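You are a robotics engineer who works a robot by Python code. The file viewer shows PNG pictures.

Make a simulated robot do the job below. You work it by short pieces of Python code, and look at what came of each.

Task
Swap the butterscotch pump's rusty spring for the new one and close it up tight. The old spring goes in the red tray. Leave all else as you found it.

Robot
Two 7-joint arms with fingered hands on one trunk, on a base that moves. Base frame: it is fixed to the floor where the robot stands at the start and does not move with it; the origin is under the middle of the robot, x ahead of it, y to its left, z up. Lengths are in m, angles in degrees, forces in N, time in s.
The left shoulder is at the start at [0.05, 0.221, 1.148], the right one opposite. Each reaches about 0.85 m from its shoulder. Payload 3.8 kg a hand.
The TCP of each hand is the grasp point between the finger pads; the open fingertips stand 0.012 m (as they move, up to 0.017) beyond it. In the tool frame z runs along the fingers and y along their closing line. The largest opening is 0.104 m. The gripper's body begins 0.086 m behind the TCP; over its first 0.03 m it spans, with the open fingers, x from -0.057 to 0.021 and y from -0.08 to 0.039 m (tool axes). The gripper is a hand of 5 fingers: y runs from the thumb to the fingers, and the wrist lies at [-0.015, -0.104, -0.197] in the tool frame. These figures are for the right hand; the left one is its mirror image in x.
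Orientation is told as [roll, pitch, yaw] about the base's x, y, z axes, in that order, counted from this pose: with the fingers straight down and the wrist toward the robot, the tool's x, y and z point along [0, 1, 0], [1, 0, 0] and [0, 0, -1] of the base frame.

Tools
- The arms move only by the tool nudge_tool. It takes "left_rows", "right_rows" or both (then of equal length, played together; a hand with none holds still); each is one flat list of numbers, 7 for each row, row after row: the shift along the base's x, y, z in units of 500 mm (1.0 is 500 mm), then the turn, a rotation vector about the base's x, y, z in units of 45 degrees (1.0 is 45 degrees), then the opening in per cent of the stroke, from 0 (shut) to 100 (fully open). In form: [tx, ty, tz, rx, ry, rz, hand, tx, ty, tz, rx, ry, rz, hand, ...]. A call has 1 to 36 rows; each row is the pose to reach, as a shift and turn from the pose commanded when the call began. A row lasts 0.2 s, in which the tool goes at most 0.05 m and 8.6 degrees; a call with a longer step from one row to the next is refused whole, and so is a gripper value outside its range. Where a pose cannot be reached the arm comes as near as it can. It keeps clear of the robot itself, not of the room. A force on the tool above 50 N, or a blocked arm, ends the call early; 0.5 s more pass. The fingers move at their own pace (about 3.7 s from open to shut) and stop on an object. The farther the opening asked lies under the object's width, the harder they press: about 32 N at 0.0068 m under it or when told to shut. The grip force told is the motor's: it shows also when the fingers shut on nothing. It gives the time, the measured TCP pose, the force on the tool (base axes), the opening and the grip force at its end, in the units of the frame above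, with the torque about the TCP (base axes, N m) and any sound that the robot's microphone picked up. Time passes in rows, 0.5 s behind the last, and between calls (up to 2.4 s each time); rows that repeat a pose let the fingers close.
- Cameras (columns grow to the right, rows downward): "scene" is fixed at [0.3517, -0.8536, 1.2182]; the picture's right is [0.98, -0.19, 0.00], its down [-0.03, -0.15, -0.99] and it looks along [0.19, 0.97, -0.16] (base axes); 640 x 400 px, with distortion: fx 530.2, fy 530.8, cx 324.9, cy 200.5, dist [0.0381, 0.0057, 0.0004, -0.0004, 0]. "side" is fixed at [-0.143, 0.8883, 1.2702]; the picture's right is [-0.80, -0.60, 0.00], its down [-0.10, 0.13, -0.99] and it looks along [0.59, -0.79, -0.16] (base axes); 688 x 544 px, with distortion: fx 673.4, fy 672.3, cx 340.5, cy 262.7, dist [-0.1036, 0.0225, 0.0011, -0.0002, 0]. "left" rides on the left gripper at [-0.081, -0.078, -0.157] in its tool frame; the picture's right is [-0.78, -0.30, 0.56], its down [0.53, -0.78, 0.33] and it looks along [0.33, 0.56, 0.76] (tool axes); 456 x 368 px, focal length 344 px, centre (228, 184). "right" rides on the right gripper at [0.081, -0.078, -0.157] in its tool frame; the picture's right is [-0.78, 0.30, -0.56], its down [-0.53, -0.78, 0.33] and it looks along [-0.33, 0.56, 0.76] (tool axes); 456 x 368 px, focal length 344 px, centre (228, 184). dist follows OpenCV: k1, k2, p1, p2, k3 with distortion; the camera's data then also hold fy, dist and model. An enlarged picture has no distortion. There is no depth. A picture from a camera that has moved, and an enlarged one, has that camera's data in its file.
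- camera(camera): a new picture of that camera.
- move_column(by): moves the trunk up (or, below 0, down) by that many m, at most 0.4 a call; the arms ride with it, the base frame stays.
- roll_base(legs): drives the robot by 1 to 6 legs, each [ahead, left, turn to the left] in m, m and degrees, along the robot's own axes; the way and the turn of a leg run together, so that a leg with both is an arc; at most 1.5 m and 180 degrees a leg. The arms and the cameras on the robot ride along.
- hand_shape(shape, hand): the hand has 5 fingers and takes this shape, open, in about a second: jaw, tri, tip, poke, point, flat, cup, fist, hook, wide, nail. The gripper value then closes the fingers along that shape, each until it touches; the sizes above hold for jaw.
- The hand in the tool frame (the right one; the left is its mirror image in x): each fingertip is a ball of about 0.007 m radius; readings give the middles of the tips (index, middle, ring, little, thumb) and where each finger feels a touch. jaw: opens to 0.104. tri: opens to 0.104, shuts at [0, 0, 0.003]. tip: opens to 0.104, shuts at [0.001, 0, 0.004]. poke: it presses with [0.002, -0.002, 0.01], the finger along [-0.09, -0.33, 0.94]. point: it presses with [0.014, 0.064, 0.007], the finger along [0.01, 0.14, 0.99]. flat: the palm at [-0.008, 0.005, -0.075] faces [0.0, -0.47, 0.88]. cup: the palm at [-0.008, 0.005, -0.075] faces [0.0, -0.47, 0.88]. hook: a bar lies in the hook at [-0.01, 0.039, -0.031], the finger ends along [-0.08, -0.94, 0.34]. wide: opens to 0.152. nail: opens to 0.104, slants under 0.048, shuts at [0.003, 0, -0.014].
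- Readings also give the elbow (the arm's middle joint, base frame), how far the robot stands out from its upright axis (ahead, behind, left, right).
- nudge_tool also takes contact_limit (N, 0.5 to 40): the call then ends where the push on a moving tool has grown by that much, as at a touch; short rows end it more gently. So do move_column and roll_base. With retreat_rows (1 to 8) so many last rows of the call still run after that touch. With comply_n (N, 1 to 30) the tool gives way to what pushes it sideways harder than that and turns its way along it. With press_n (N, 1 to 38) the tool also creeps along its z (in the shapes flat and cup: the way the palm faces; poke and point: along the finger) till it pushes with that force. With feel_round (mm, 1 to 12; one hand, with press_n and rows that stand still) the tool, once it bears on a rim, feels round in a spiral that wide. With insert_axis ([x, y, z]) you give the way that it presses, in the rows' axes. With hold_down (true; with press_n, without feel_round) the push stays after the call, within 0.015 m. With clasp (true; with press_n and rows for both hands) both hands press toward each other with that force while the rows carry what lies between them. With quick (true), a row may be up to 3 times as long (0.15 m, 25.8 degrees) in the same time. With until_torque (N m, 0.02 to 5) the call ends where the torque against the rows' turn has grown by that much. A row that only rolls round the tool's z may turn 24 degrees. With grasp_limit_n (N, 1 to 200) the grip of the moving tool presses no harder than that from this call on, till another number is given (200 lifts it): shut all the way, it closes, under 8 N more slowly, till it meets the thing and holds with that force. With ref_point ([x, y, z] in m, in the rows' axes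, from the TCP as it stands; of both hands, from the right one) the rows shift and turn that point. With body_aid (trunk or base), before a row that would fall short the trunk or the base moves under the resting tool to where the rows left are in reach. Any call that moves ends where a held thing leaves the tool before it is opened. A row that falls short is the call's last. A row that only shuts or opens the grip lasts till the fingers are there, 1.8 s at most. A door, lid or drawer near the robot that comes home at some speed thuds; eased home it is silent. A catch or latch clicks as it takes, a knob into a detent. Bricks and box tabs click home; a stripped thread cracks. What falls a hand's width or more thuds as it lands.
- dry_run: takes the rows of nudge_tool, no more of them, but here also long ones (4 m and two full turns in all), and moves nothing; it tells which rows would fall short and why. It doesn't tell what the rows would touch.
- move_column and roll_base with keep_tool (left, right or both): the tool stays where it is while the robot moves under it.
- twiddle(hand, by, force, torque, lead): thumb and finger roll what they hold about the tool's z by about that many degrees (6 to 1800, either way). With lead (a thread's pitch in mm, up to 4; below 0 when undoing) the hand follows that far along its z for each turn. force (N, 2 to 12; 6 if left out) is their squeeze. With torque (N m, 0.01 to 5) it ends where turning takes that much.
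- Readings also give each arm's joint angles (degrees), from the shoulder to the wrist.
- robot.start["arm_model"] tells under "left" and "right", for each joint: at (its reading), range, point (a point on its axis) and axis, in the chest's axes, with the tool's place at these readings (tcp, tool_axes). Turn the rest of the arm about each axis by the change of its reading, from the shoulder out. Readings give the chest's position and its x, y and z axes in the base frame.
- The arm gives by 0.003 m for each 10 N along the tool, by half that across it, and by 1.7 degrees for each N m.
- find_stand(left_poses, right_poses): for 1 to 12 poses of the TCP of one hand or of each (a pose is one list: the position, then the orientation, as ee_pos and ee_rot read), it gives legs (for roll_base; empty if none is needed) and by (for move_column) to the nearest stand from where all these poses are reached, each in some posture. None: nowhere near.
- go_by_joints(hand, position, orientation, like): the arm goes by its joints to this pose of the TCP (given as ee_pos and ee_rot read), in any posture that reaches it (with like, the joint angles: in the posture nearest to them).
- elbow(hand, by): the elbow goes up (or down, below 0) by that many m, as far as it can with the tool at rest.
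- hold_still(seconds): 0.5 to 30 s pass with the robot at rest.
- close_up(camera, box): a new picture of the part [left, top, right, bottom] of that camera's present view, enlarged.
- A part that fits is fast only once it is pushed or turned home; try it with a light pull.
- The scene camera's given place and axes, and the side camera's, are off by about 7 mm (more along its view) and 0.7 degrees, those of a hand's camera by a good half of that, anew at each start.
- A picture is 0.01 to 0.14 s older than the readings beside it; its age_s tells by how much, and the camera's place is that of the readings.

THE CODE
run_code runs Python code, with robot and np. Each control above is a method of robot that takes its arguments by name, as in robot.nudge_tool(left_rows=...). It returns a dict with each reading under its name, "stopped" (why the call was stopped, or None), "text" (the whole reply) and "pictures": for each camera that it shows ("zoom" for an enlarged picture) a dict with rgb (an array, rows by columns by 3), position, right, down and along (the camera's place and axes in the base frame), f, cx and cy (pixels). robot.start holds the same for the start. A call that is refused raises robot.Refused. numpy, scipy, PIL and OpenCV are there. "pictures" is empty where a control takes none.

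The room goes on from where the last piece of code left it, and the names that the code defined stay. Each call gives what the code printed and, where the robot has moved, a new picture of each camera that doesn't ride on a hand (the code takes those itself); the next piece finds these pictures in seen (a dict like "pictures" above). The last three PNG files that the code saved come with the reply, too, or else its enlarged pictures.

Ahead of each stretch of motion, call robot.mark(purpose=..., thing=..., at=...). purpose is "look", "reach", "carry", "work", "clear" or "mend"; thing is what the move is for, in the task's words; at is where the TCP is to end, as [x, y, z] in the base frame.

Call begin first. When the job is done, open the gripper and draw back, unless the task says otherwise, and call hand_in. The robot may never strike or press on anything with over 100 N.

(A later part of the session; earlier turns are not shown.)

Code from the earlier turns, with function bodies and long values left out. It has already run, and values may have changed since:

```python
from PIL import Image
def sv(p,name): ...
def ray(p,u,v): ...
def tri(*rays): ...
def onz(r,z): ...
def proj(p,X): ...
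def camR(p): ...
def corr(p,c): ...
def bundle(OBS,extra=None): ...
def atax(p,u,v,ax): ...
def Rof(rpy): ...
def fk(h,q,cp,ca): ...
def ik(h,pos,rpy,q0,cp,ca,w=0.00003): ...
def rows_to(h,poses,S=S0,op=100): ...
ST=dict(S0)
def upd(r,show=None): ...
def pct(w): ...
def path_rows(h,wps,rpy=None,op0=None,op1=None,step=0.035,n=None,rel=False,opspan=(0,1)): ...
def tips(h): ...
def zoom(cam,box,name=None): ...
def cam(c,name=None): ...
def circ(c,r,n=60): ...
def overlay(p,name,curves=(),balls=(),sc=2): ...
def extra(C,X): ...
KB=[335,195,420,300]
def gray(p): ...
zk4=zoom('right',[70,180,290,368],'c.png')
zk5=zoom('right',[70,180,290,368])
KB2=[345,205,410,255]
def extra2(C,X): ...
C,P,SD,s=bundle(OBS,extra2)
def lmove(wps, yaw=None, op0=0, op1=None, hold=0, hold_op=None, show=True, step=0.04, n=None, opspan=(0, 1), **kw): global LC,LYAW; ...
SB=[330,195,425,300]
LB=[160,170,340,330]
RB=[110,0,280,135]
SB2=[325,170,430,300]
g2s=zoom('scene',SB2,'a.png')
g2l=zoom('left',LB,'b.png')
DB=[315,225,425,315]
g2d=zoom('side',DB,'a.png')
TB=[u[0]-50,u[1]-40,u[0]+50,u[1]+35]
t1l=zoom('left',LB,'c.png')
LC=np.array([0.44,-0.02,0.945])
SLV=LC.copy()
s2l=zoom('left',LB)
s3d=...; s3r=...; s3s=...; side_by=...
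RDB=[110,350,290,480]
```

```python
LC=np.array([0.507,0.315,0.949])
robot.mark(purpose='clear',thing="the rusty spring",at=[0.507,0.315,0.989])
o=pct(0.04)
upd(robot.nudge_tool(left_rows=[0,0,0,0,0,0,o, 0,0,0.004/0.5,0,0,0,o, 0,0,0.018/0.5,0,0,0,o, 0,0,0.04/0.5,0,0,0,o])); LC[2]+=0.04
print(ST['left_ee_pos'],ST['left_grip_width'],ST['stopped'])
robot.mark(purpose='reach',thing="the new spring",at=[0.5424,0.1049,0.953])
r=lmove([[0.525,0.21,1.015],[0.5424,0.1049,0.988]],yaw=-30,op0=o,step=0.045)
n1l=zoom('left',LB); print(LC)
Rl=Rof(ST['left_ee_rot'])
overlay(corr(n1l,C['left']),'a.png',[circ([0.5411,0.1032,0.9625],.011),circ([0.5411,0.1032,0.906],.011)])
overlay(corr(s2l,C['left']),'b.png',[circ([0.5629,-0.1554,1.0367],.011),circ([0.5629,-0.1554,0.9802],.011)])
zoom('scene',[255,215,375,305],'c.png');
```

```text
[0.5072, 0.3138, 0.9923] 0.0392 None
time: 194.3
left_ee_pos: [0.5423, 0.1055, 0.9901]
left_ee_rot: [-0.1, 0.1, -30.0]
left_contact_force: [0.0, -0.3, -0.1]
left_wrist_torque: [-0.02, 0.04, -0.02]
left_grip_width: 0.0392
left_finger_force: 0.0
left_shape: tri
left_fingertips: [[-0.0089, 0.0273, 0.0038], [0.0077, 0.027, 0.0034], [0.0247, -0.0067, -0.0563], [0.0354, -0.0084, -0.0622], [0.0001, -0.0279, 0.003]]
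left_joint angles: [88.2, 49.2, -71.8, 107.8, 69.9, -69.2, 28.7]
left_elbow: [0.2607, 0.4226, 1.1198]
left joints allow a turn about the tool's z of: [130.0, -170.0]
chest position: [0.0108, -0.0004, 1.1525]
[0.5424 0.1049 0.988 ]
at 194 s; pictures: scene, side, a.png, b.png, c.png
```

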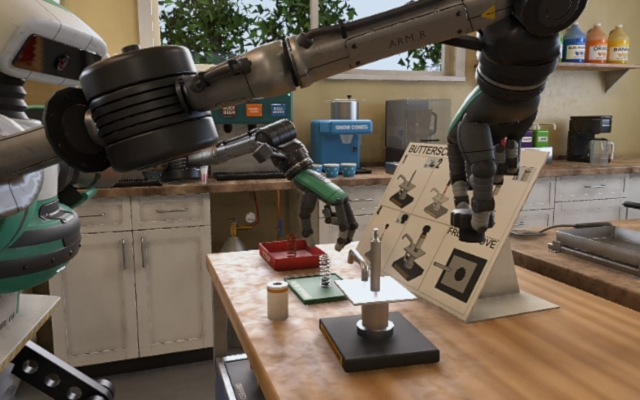

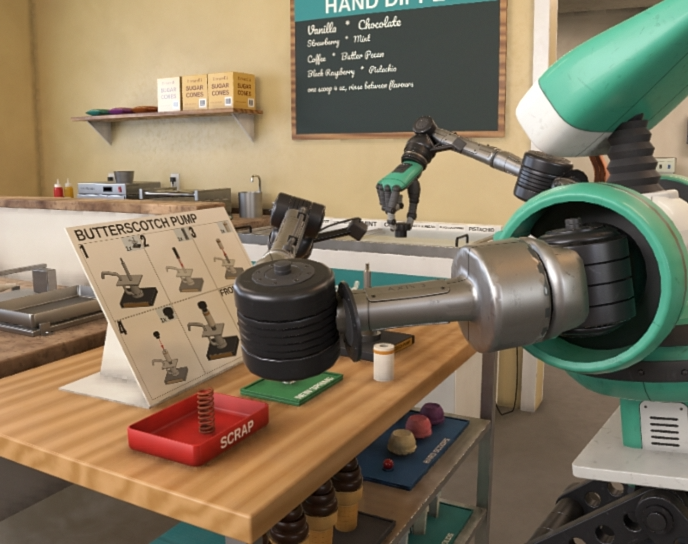

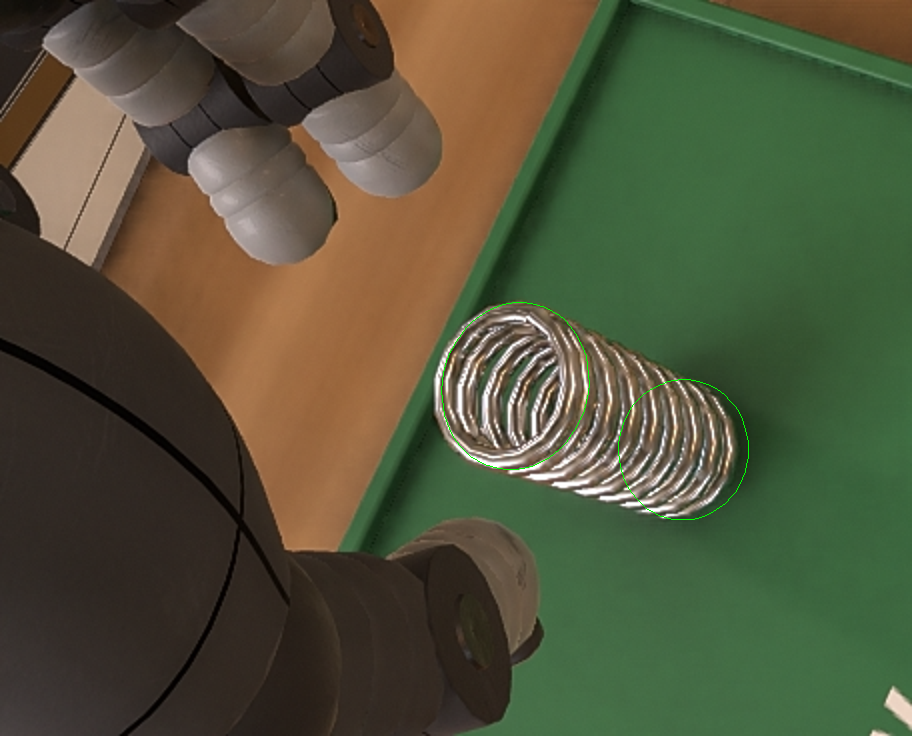

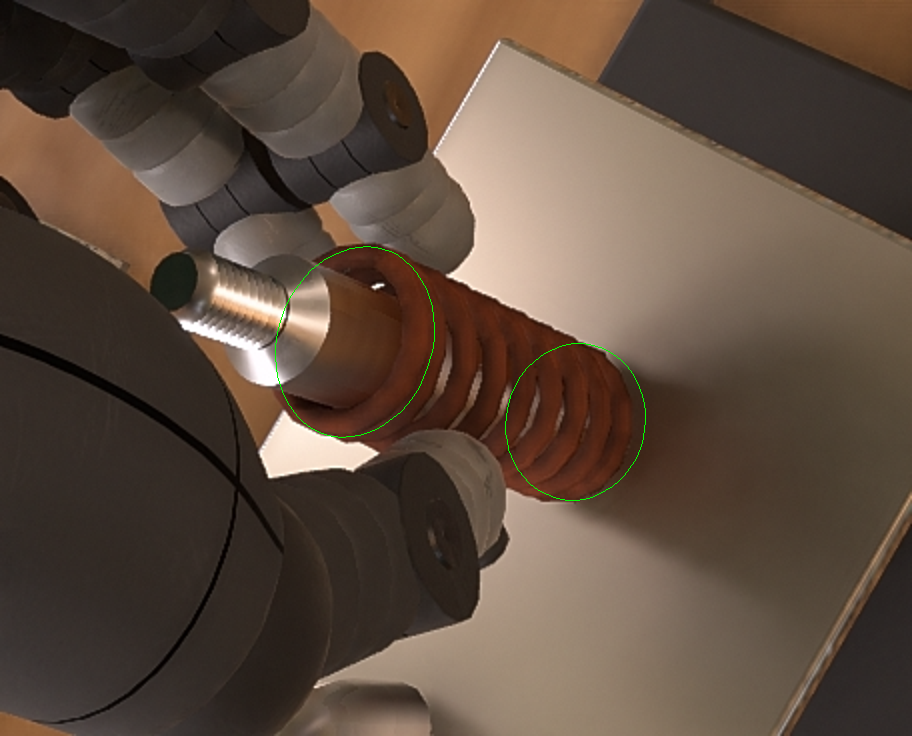

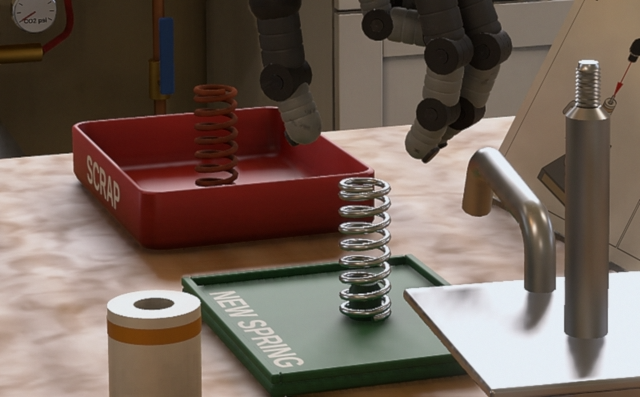

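```python
LC[2]=0.9903
r=lmove([[0.5426,0.1031,0.9535]],op0=o,op1=pct(0.034),n=4,hold=1,hold_op=0,grasp_limit_n=8)
n2l=zoom('left',LB); side_by([s2l,n2l],'a.png'); zoom('scene',[275,225,375,305],'b.png');
```

```text
time: 197.1
left_ee_pos: [0.5428, 0.1016, 0.9528]
left_ee_rot: [-0.1, 0.1, -30.0]
left_contact_force: [-0.1, -0.6, -0.1]
left_wrist_torque: [-0.03, 0.02, 0.0]
left_grip_width: 0.0149
left_finger_force: 6.8
left_shape: tri
left_fingertips: [[-0.0085, 0.0156, 0.0037], [0.0086, 0.0134, 0.0048], [0.0251, -0.0073, -0.0605], [0.0361, -0.0069, -0.0667], [-0.0003, -0.0174, 0.003]]
left_touch: [[-0.0051, 0.011, 0.0047], [0.0059, 0.0088, 0.0045], -, -, [-0.0001, -0.0107, 0.0024]]
left_joint angles: [85.9, 49.6, -75.1, 108.2, 66.5, -64.9, 30.1]
left_elbow: [0.2578, 0.4227, 1.1067]
left joints allow a turn about the tool's z of: [170.0, -160.0]
chest position: [0.011, -0.0004, 1.1518]
at 197 s; pictures: scene, side, a.png, b.png
```

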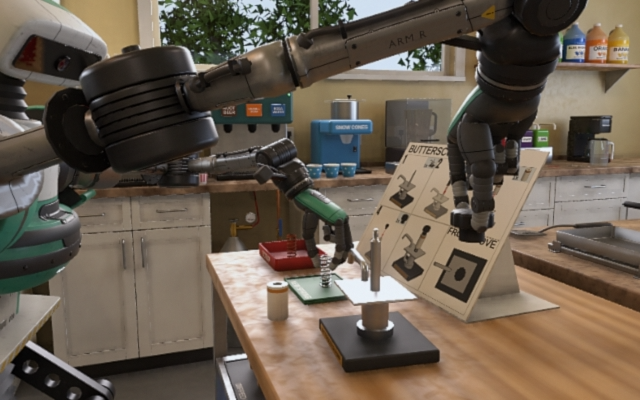

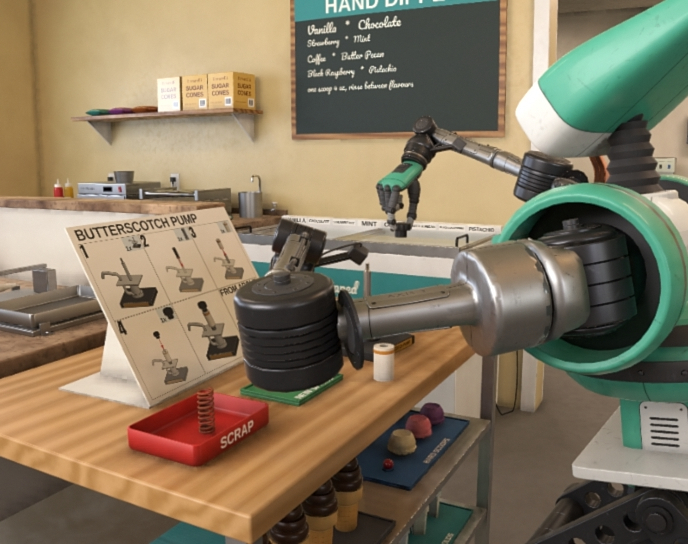

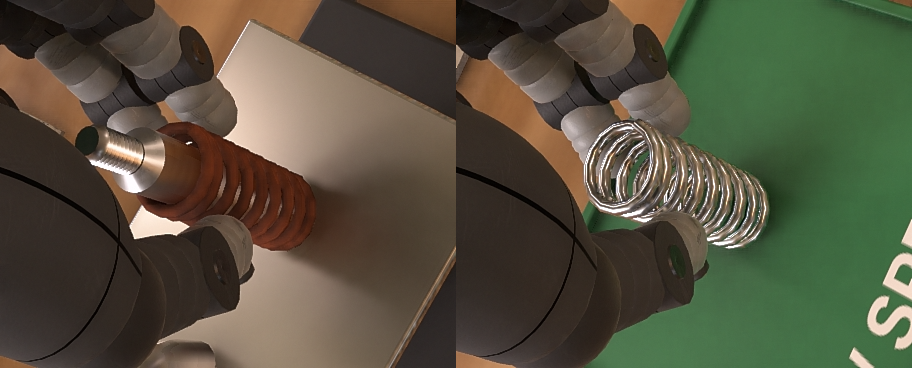

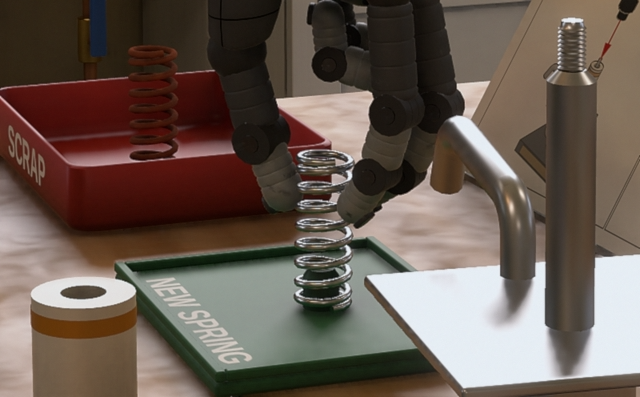

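```python
robot.mark(purpose='carry',thing="the new spring",at=[0.5642,-0.1537,1.028])
r=lmove([[0.5426,0.1031,0.995],[0.547,0.05,1.09],[0.556,-0.06,1.132],[0.5640,-0.1537,1.126]],step=0.032,grasp_limit_n=8)
n3s=zoom('scene',SB2); n3l=zoom('left',LB); n3d=zoom('side',DB); n3r=zoom('right',RB)
def crops(items,name,sc=3):
    ims=[np.asarray(p['rgb'])[b[1]:b[3],b[0]:b[2]] for p,b in items]; H=max(i.shape[0] for i in ims)
    im=np.hstack([np.pad(i,((0,H-i.shape[0]),(0,0),(0,0))) for i in ims]).astype(np.uint8)
    Image.fromarray(im).resize((im.shape[1]*sc,im.shape[0]*sc),Image.BICUBIC).save(name)
crops([(s3s,(265,0,365,240)),(n3s,(265,0,365,240)),(s3d,(277,70,377,310)),(n3d,(277,70,377,310))],'a.png')
side_by([n3l,s3r,n3r],'b.png')
```

```text
time: 200.7
left_ee_pos: [0.5637, -0.1539, 1.1262]
left_ee_rot: [0.0, 0.2, -30.0]
left_contact_force: [-0.1, -0.4, 0.3]
left_wrist_torque: [-0.01, 0.05, -0.02]
left_grip_width: 0.016
left_finger_force: 8.1
left_shape: tri
left_fingertips: [[-0.0085, 0.0156, 0.0037], [0.0094, 0.0142, 0.0027], [0.0252, -0.0052, -0.0651], [0.0365, -0.0059, -0.0704], [0.0006, -0.0158, 0.0033]]
left_touch: [[-0.0052, 0.0116, 0.0038], [0.0052, 0.0093, 0.0025], -, -, [-0.0001, -0.0115, 0.0028]]
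left_joint angles: [109.1, -1.9, -72.7, 63.3, 70.7, -79.8, 35.6]
left_elbow: [0.3336, 0.1814, 1.2117]
left joints allow a turn about the tool's z of: [60.0, -50.0]
chest position: [0.0111, -0.0008, 1.1521]
at 201 s; pictures: scene, side, a.png, b.png
```

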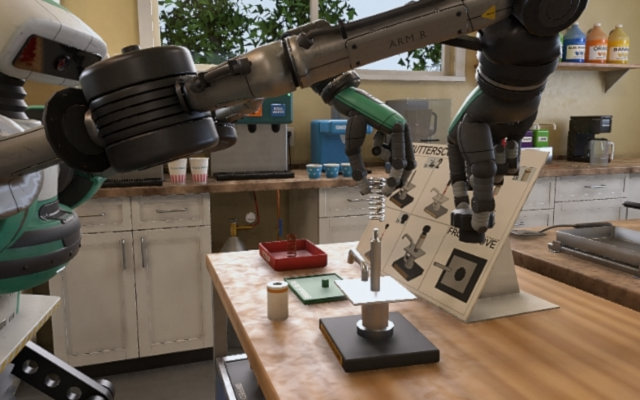

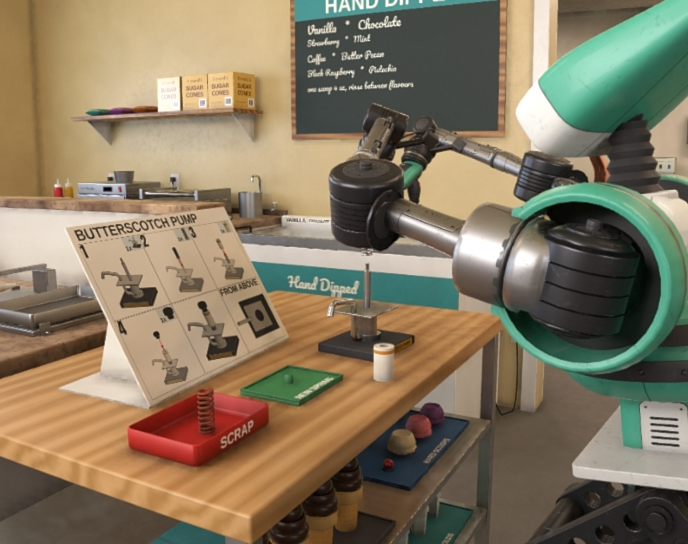

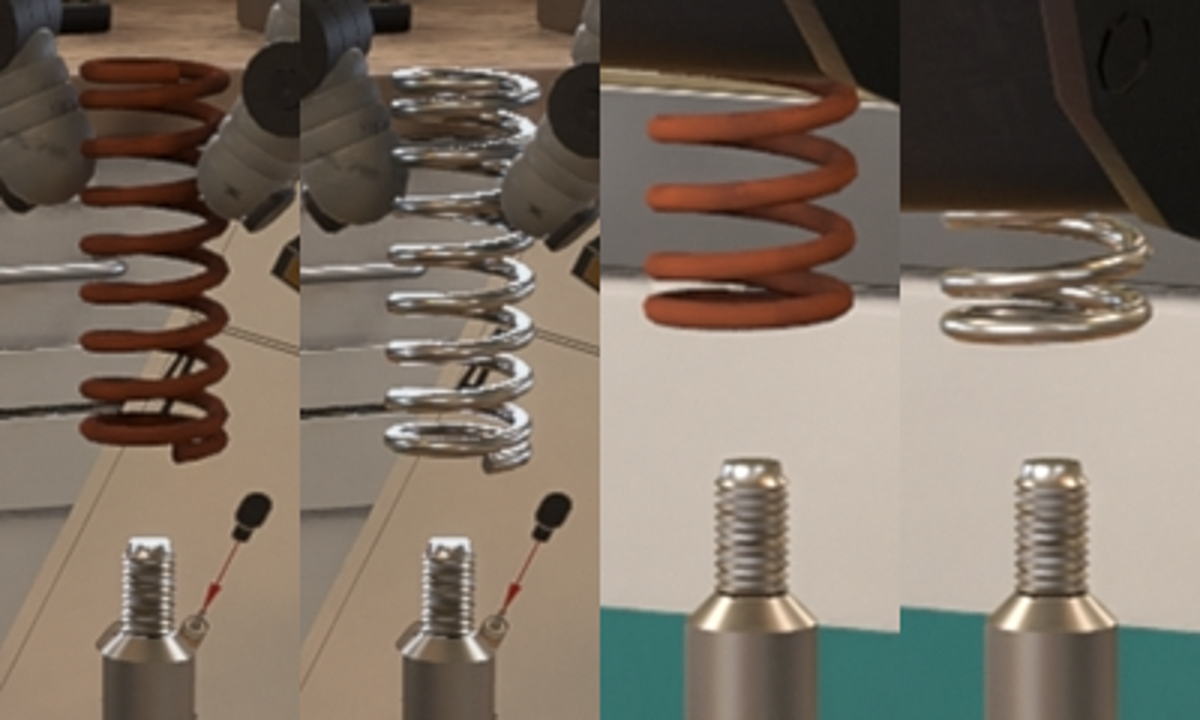

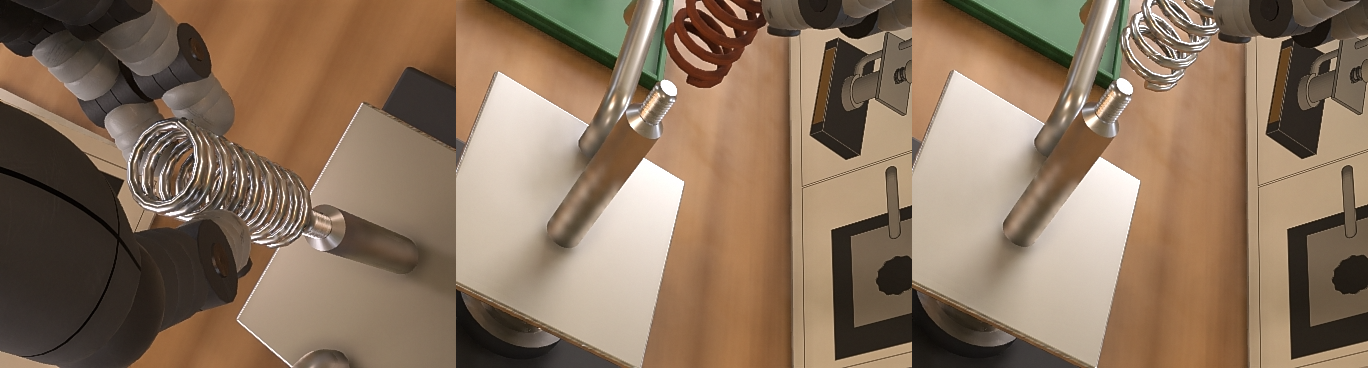

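```python
r=lmove([[0.5629,-0.1531,1.112],[0.5630,-0.1531,1.024]],n=22,contact_limit=3.0,grasp_limit_n=8)
n4s=zoom('scene',SB,'a.png'); n4l=zoom('left',LB); n4r=zoom('right',RB); side_by([n4l,n4r],'b.png')
```

```text
time: 206.3
left_ee_pos: [0.5638, -0.1549, 1.0254]
left_ee_rot: [-0.1, 0.0, -30.0]
left_contact_force: [0.1, 0.2, 1.0]
left_wrist_torque: [0.01, 0.02, 0.02]
left_grip_width: 0.0151
left_finger_force: 8.3
left_shape: tri
left_fingertips: [[-0.0085, 0.0156, 0.0037], [0.0094, 0.0138, 0.0043], [0.0252, -0.0052, -0.0651], [0.0365, -0.0059, -0.0704], [0.0006, -0.0158, 0.0033]]
left_touch: [[-0.0057, 0.0104, 0.0042], [0.006, 0.0092, 0.0032], -, -, [-0.0003, -0.011, 0.0032]]
left_joint angles: [100.0, 2.4, -79.1, 72.7, 64.4, -72.7, 41.9]
left_elbow: [0.3425, 0.2058, 1.1615]
left joints allow a turn about the tool's z of: [70.0, -60.0]
chest position: [0.0109, -0.0005, 1.1515]
stopped in row 22 (left hand): the force on the tool changed by as much as was asked; the commanded pose now lies on the row's line, as far along as the tool got
STOPPED stopped in row 22 (left hand): the force on the tool changed by as much as was asked; the commanded pose now lies on the row's line, as far along as the tool got
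at 206 s; pictures: scene, side, a.png, b.png
```

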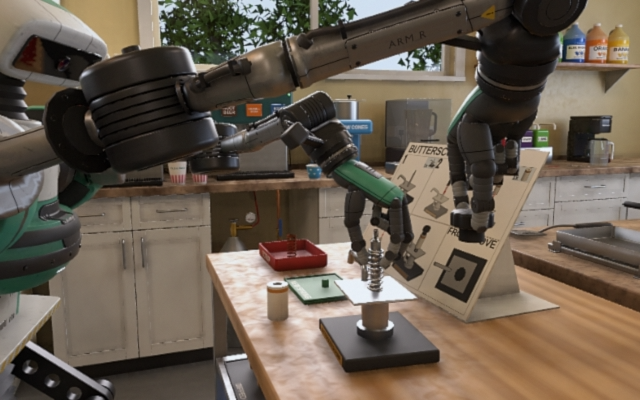

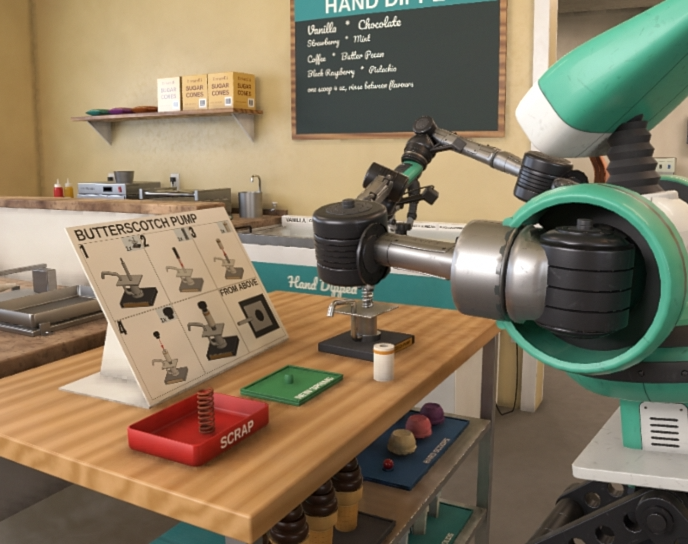

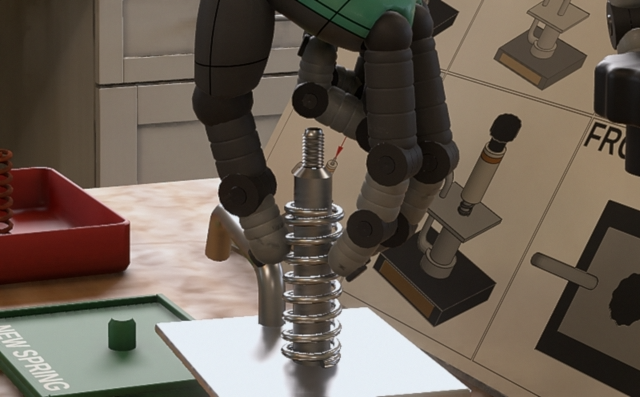

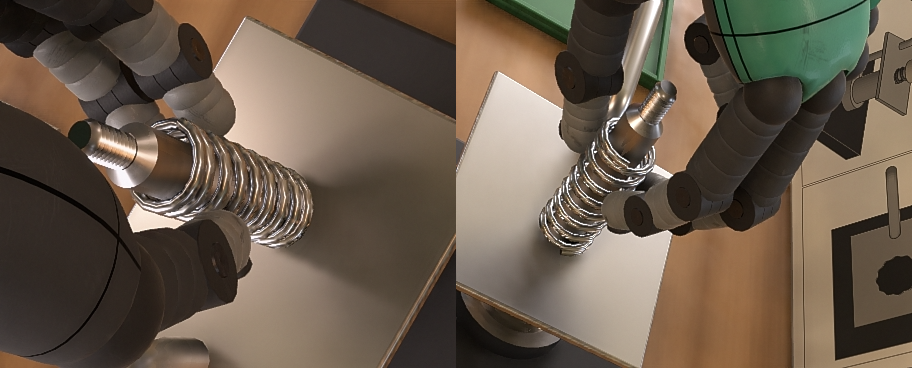

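```python
LC=np.array([0.5630,-0.1531,1.0255])
robot.mark(purpose='clear',thing="the new spring",at=[0.563,-0.153,1.09])
o=pct(0.036); o2=pct(0.05)
upd(robot.nudge_tool(left_rows=[0,0,0,0,0,0,o, 0,0,0.006/0.5,0,0,0,pct(0.041), 0,0,0.024/0.5,0,0,0,pct(0.046), 0,0,0.047/0.5,0,0,0,o2, 0,0,0.065/0.5,0,0,0,o2])); LC[2]+=0.065
print(ST['left_ee_pos'],ST['left_grip_width'],ST['stopped'])
assert ST['stopped'] is None
robot.mark(purpose='reach',thing="the pump's sleeve",at=[0.44,-0.02,0.9455])
r=lmove([[0.53,-0.115,1.097],[0.465,-0.048,1.06],[0.44,-0.02,0.99],[0.44,-0.02,0.9455]],op0=o2,step=0.035)
t3=zoom('scene',TB,'a.png'); t3l=zoom('left',LB); side_by([t1l,t3l],'b.png'); n5s=zoom('scene',SB,'c.png')
```

```text
[0.5616, -0.154, 1.0914] 0.0489 None
time: 211.5
left_ee_pos: [0.4398, -0.0215, 0.9453]
left_ee_rot: [-0.1, 0.1, -30.0]
left_contact_force: [-0.5, 0.4, -0.6]
left_wrist_torque: [-0.02, 0.01, 0.01]
left_grip_width: 0.049
left_finger_force: 0.1
left_shape: tri
left_fingertips: [[-0.0099, 0.0319, 0.0045], [0.0094, 0.032, 0.004], [0.0252, -0.0074, -0.0553], [0.0363, -0.0079, -0.0618], [0.0, -0.0327, 0.0026]]
left_joint angles: [89.3, 35.7, -82.1, 122.1, 54.4, -75.3, 58.2]
left_elbow: [0.3036, 0.3673, 1.1107]
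left joints allow a turn about the tool's z of: [210.0, -150.0]
chest position: [0.0121, 0.0011, 1.1519]
at 212 s; pictures: scene, side, a.png, b.png, c.png
```

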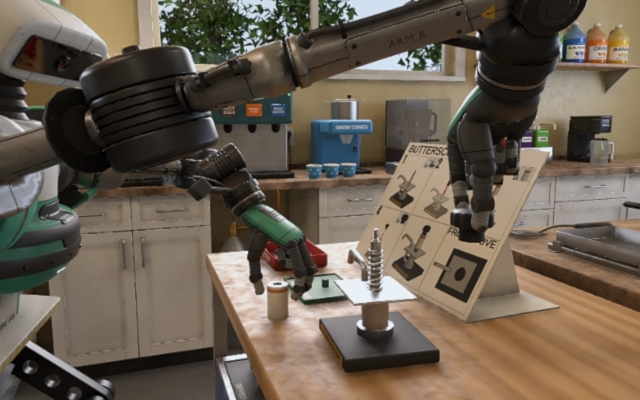

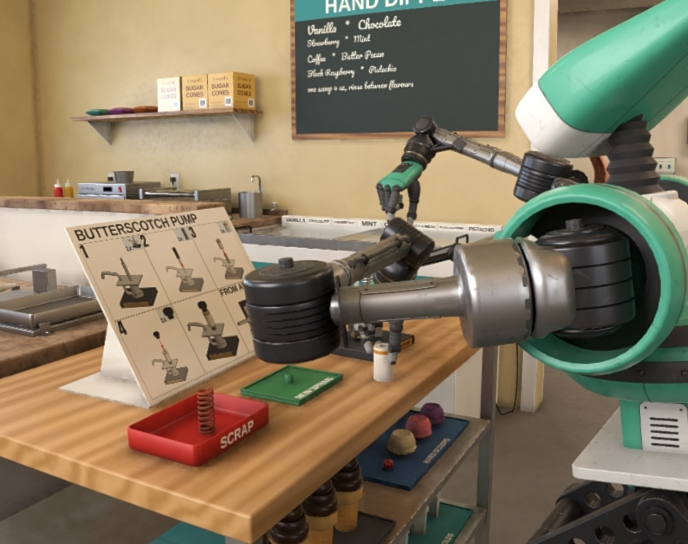

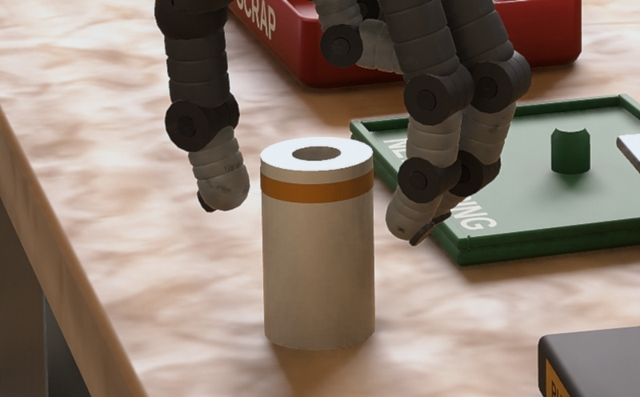

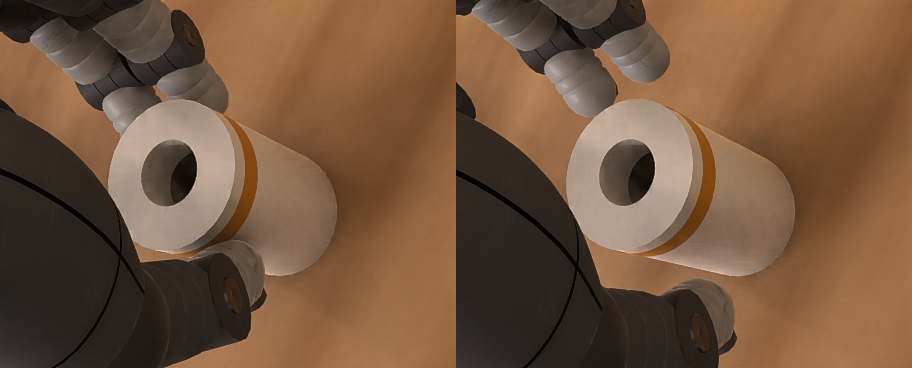

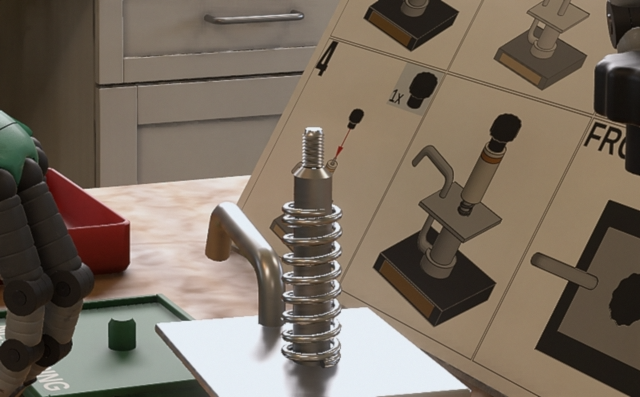

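```python
r=upd(robot.nudge_tool(left_rows=[0,0,0,0,0,0,0],grasp_limit_n=10),'left')
assert 0.022<ST['left_grip_width']<0.036
robot.mark(purpose='carry',thing="the pump's sleeve",at=[0.5637,-0.1531,1.044])
r=lmove([[0.44,-0.02,0.99],[0.462,-0.045,1.085],[0.52,-0.107,1.13],[0.5637,-0.1531,1.122]],step=0.035,grasp_limit_n=10)
g3s=zoom('scene',SB2); g3l=zoom('left',LB); g3d=zoom('side',DB); g3r=zoom('right',RB)
crops([(g2s,(265,0,365,240)),(g3s,(265,0,365,240)),(g2d,(262,100,392,340)),(g3d,(262,100,392,340))],'a.png')
side_by([g2l,g3l,g3r],'b.png')
```

```text
time: 213.2
left_ee_pos: [0.4399, -0.0217, 0.9455]
left_ee_rot: [-0.1, 0.1, -30.0]
left_contact_force: [-0.1, -0.2, -0.8]
left_mean force: [0.11, 0.06, 0.13]
left_wrist_torque: [0.0, 0.0, 0.01]
left_grip_width: 0.0288
left_finger_force: 10.1
left_shape: tri
left_fingertips: [[-0.0095, 0.0212, 0.0045], [0.0075, 0.0201, 0.0033], [0.0253, -0.0074, -0.0595], [0.0352, -0.0074, -0.0667], [0.0008, -0.0219, 0.0035]]
left_touch: [[-0.0078, 0.0175, 0.0042], [0.0067, 0.016, 0.0031], -, -, [-0.0004, -0.0166, 0.0023]]
left_joint angles: [89.3, 35.7, -82.1, 122.1, 54.4, -75.4, 58.2]
left_elbow: [0.3036, 0.3673, 1.1107]
left joints allow a turn about the tool's z of: [210.0, -150.0]
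chest position: [0.0122, 0.0011, 1.1519]
time: 216.2
left_ee_pos: [0.5628, -0.1547, 1.1223]
left_ee_rot: [-0.1, 0.1, -30.0]
left_contact_force: [-0.3, 0.1, 0.1]
left_wrist_torque: [-0.01, 0.02, -0.03]
left_grip_width: 0.0287
left_finger_force: 9.9
left_shape: tri
left_fingertips: [[-0.0095, 0.0212, 0.0045], [0.009, 0.02, 0.0043], [0.0251, -0.0046, -0.0652], [0.0372, -0.0061, -0.07], [0.0008, -0.0219, 0.0035]]
left_touch: [[-0.0078, 0.0168, 0.004], [0.0084, 0.0153, 0.0038], -, -, [-0.0007, -0.017, 0.0024]]
left_joint angles: [108.2, -1.6, -72.0, 64.1, 69.7, -80.1, 35.7]
left_elbow: [0.3368, 0.1858, 1.2052]
left joints allow a turn about the tool's z of: [60.0, -50.0]
chest position: [0.012, 0.0012, 1.1524]
at 216 s; pictures: scene, side, a.png, b.png
```

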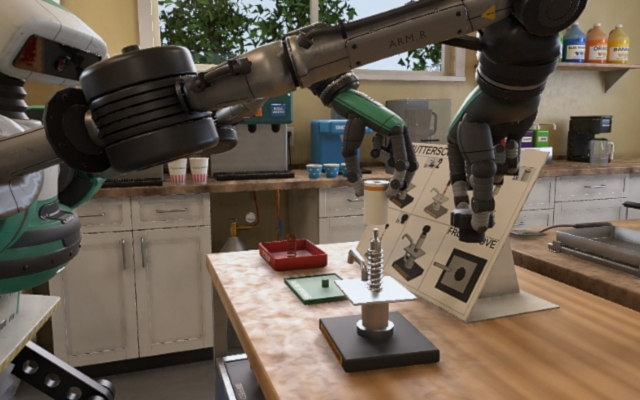

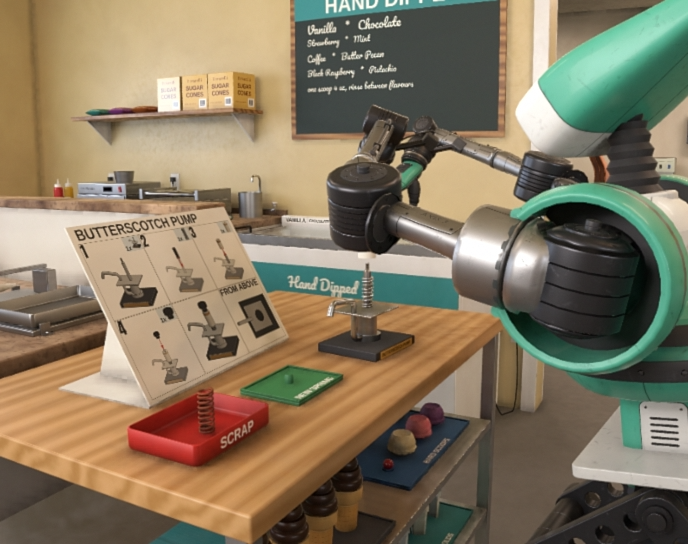

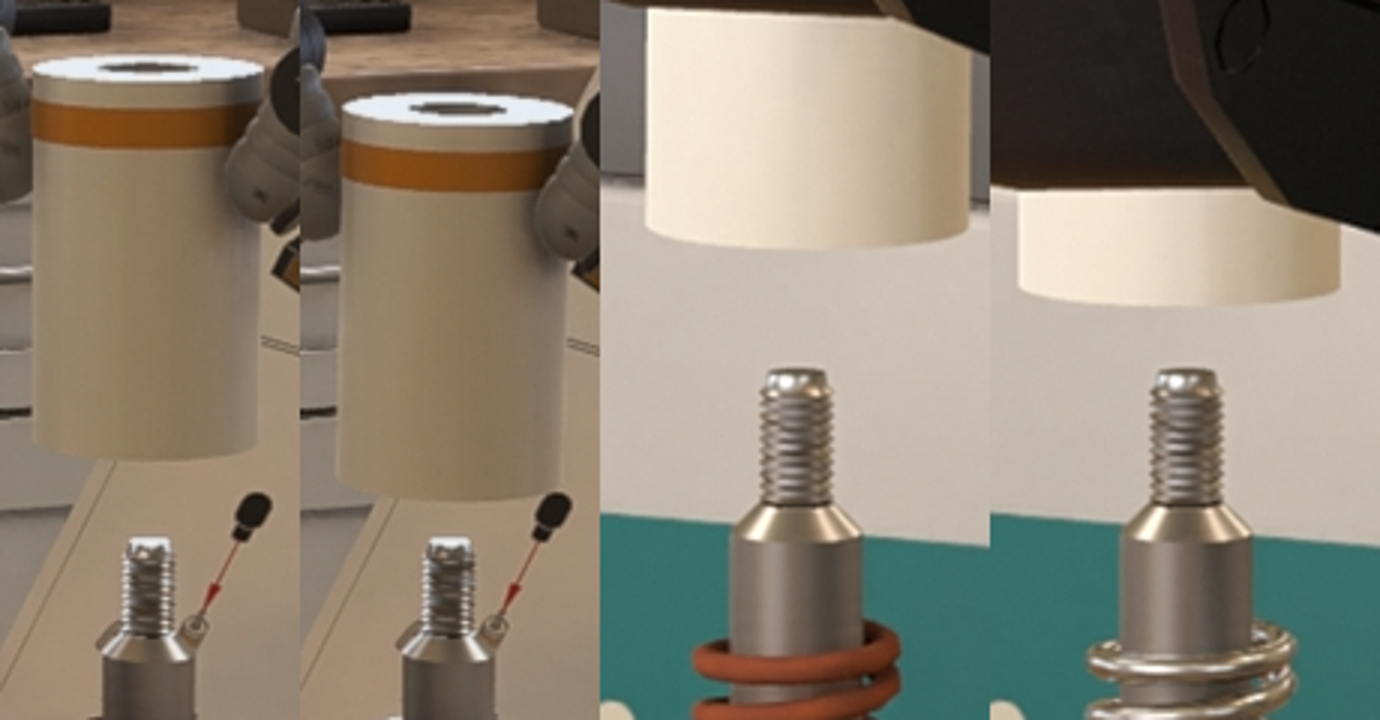

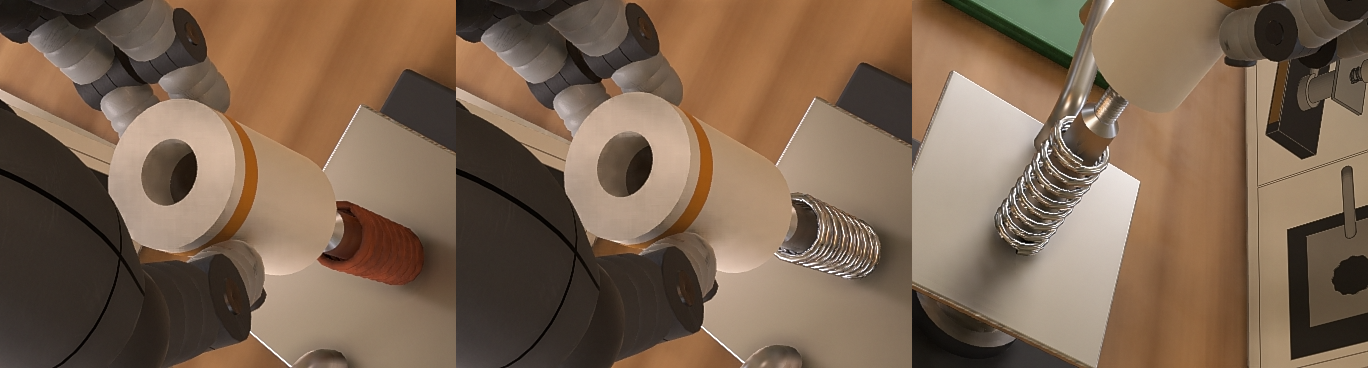

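```python
rows=[]
zs_=np.linspace(0,1.041-1.122,20)[1:]
for i,z in enumerate(zs_):
    k=min(1,(i+1)/3); rows+=[-0.0009*k/0.5,-0.0006*k/0.5,z/0.5,-0.55*k/45,-0.96*k/45,0,0]
r=upd(robot.nudge_tool(left_rows=[float(x) for x in rows],contact_limit=3.5,grasp_limit_n=10),'left')
g4s=zoom('scene',SB,'a.png'); g4l=zoom('left',LB); g4r=zoom('right',RB); side_by([g4l,g4r],'b.png')
```

```text
time: 220.8
left_ee_pos: [0.5616, -0.1554, 1.0436]
left_ee_rot: [-0.1, -1.1, -29.9]
left_contact_force: [0.0, -0.5, 1.8]
left_wrist_torque: [-0.01, 0.04, 0.0]
left_grip_width: 0.0264
left_finger_force: 9.9
left_shape: tri
left_fingertips: [[-0.0089, 0.0202, 0.0047], [0.0084, 0.0201, 0.0036], [0.0252, -0.004, -0.0659], [0.0375, -0.0059, -0.0712], [0.0002, -0.0227, 0.0023]]
left_touch: [[-0.0079, 0.0162, 0.0038], [0.0081, 0.0147, 0.0041], -, -, [-0.001, -0.0166, 0.0026]]
left_joint angles: [100.8, 2.4, -77.3, 73.0, 64.1, -73.8, 41.7]
left_elbow: [0.3413, 0.2081, 1.1662]
left joints allow a turn about the tool's z of: [70.0, -60.0]
chest position: [0.0119, 0.0011, 1.1522]
stopped in row 19 (left hand): the force on the tool changed by as much as was asked; the commanded pose now lies on the row's line, as far along as the tool got
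at 221 s; pictures: scene, side, a.png, b.png
```

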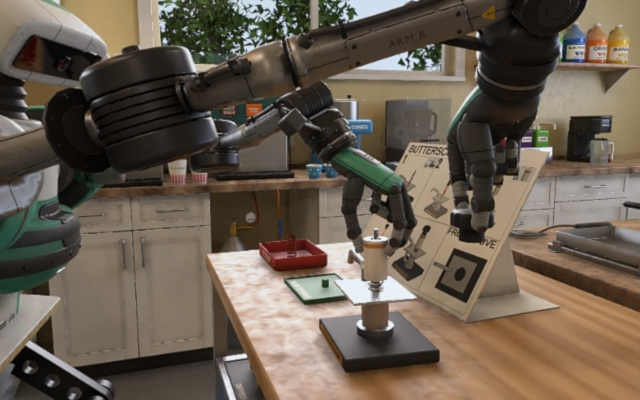

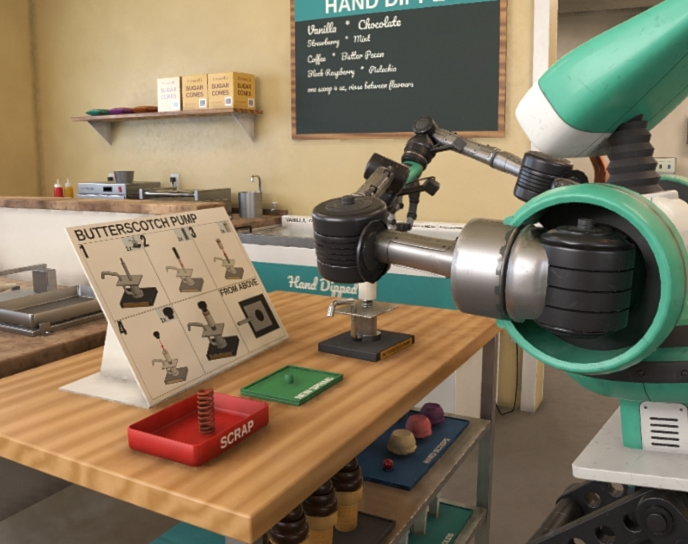

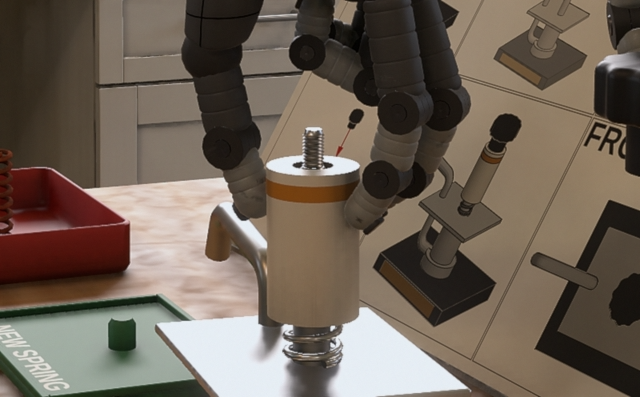

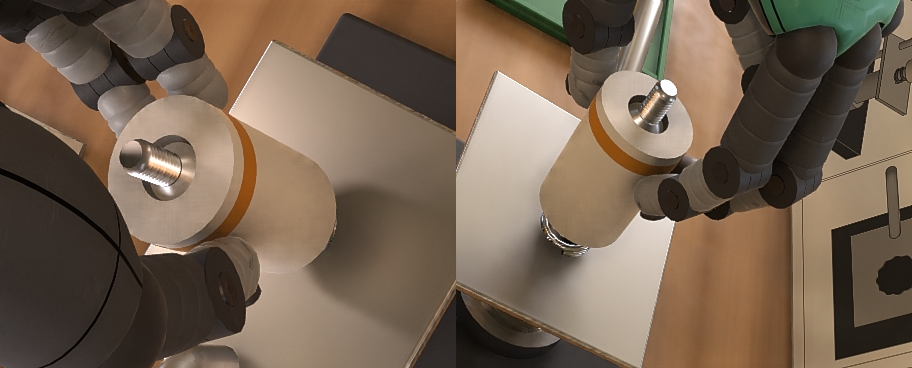

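```python
LC=np.array([0.5628,-0.1537,1.043])
robot.mark(purpose='clear',thing="the pump's sleeve",at=[0.52,0.12,1.02])
o=pct(0.05)
rows=[0,0,0,0,0,0,o, 0,0,0.005/0.5,0,0,0,pct(0.054), 0,0,0.022/0.5,0,0,0,pct(0.058)]
for p_,k in [([0.5625,-0.153,1.087],0),([0.559,-0.132,1.10],.1),([0.553,-0.095,1.103],.25),([0.546,-0.05,1.098],.4),([0.539,-0.005,1.085],.55),([0.532,0.04,1.066],.7),([0.526,0.08,1.045],.85),([0.522,0.107,1.028],.95),([0.52,0.12,1.02],1)]:
    rows+=list((np.array(p_)-LC)/0.5)+[0.55*k/45,0.96*k/45,5*k/45,pct(0.058)]
r=upd(robot.nudge_tool(left_rows=[float(x) for x in rows]),'both')
print(robot.dry_run(right_rows=[0,0,0,0,0,0,0])['text']); print(tips('right'))
d=np.array([0.5632,-0.1552,1.103])-ST['right_ee_pos']
print(robot.dry_run(right_rows=[float(x) for x in d/0.5]+[0,0,0,0])['text'])
zk7=zoom('right',[70,180,290,368]); side_by([zk4,zk5,zk7],'a.png'); k5=zoom('scene',KB,'b.png')
```

```text
time: 224.7
left_ee_pos: [0.5195, 0.119, 1.0195]
left_ee_rot: [0.1, 0.1, -25.2]
left_contact_force: [-1.2, 0.2, 0.4]
left_wrist_torque: [0.05, 0.04, 0.0]
left_grip_width: 0.0575
left_finger_force: 0.1
left_shape: tri
left_fingertips: [[-0.0087, 0.036, 0.0038], [0.0088, 0.0362, 0.004], [0.025, -0.0067, -0.0556], [0.0368, -0.0079, -0.0628], [0.0001, -0.0358, 0.0027]]
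left_joint angles: [90.9, 52.8, -69.8, 113.6, 70.7, -74.5, 35.1]
left_elbow: [0.2514, 0.4374, 1.1355]
right_ee_pos: [0.6045, -0.3501, 1.1193]
right_ee_rot: [-0.7, 0.4, 80.1]
right_contact_force: [0.4, -1.3, -0.2]
right_wrist_torque: [-0.01, -0.04, 0.01]
right_grip_width: 0.0359
right_finger_force: 8.7
right_shape: tip
right_fingertips: [[-0.0003, 0.0251, 0.0034], [-0.0088, -0.0017, -0.059], [-0.0252, -0.0034, -0.0668], [-0.037, -0.0057, -0.0702], [-0.0008, -0.0258, 0.0032]]
right_touch: [[-0.0012, 0.0209, 0.005], -, -, -, [-0.0002, -0.0209, 0.0027]]
right_joint angles: [-64.1, 146.5, 87.1, 21.7, 126.9, -103.9, -82.4]
right_elbow: [0.2983, -0.359, 1.2238]
left joints allow a turn about the tool's z of: [180.0, -160.0]
chest position: [0.0111, -0.0004, 1.1523]
every row is in reach
right fingertips at the last pose, as now bent (base frame): [[0.609, -0.325, 1.115], [0.613, -0.353, 1.179], [0.628, -0.357, 1.186], [0.639, -0.361, 1.19], [0.601, -0.375, 1.117]]
[[ 0.6091 -0.3255  1.1157]
 [ 0.6122 -0.3528  1.1784]
 [ 0.628  -0.3572  1.1864]
 [ 0.6392 -0.3614  1.19  ]
 [ 0.6009 -0.3757  1.1163]]
every row is in reach
right fingertips at the last pose, as now bent (base frame): [[0.568, -0.13, 1.099], [0.571, -0.158, 1.162], [0.587, -0.162, 1.169], [0.598, -0.166, 1.174], [0.56, -0.181, 1.1]]
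at 225 s; pictures: scene, side, a.png, b.png
```

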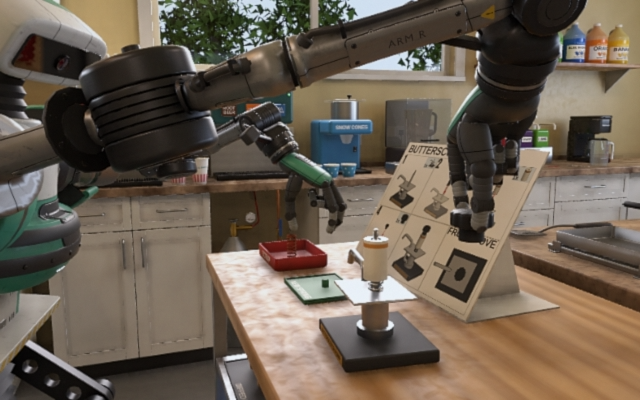

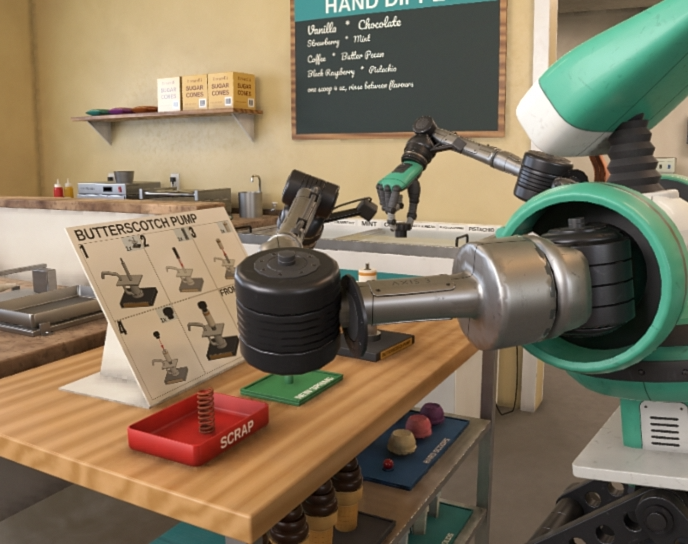

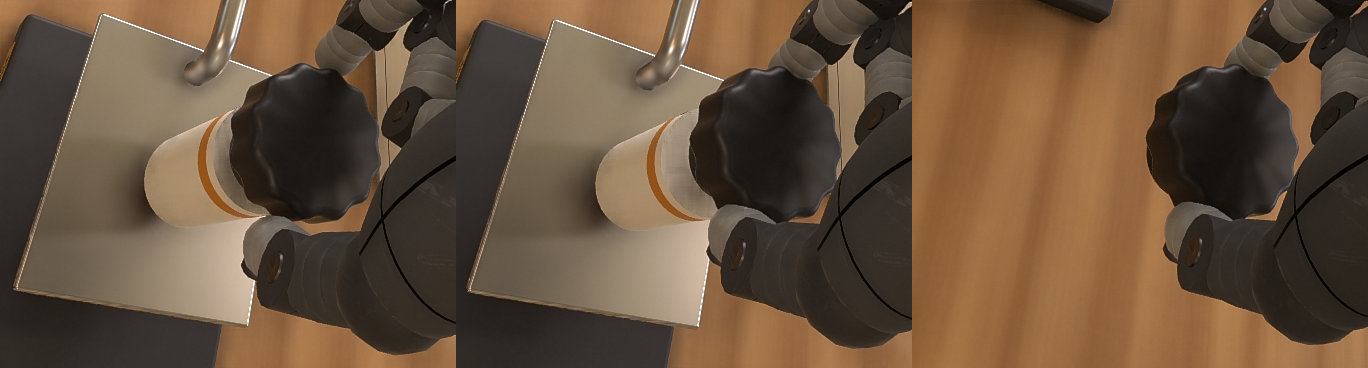

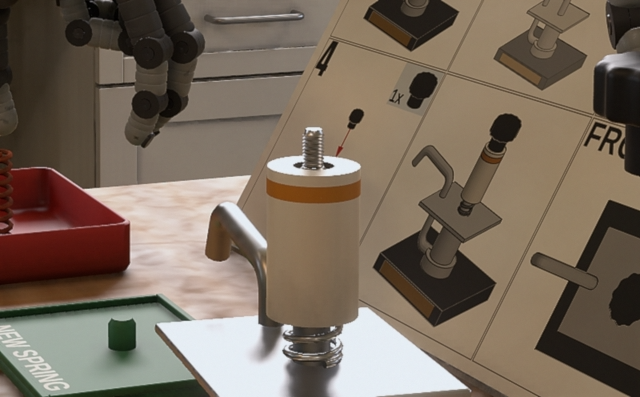

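```python
robot.mark(purpose='carry',thing="the pump's knob",at=[0.5632,-0.1552,1.085])
r=upd(robot.nudge_tool(right_rows=path_rows('right',[[0.570,-0.19,1.113],[0.5630,-0.1550,1.101]],[-0.1,0.2,80.0],0,step=0.035),grasp_limit_n=9),'right')
k6=zoom('scene',KB2,'a.png'); DB2=[325,215,415,290]; k6d=zoom('side',DB2,'b.png'); zk8=zoom('right',[70,180,290,368]); side_by([zk5,zk8],'c.png'); print(k6['f'],k6d['f'])
```

```text
time: 226.6
right_ee_pos: [0.5628, -0.1554, 1.1005]
right_ee_rot: [-0.3, 0.1, 80.2]
right_contact_force: [-0.1, -0.1, 0.2]
right_wrist_torque: [-0.01, -0.01, -0.02]
right_grip_width: 0.0359
right_finger_force: 9.8
right_shape: tip
right_fingertips: [[-0.0003, 0.0251, 0.0034], [-0.0088, -0.0017, -0.059], [-0.0252, -0.0034, -0.0668], [-0.037, -0.0057, -0.0702], [-0.0008, -0.0258, 0.0032]]
right_touch: [[-0.0003, 0.0209, 0.0043], -, -, -, [-0.0003, -0.0201, 0.003]]
right_joint angles: [-57.5, 137.4, 77.8, 73.5, 133.9, -75.4, -51.3]
right_elbow: [0.2669, -0.3969, 1.2365]
right joints allow a turn about the tool's z of: [120.0, -20.0]
chest position: [0.0116, 0.0007, 1.1521]
4213.4 4843.9
at 227 s; pictures: scene, side, a.png, b.png, c.png
```

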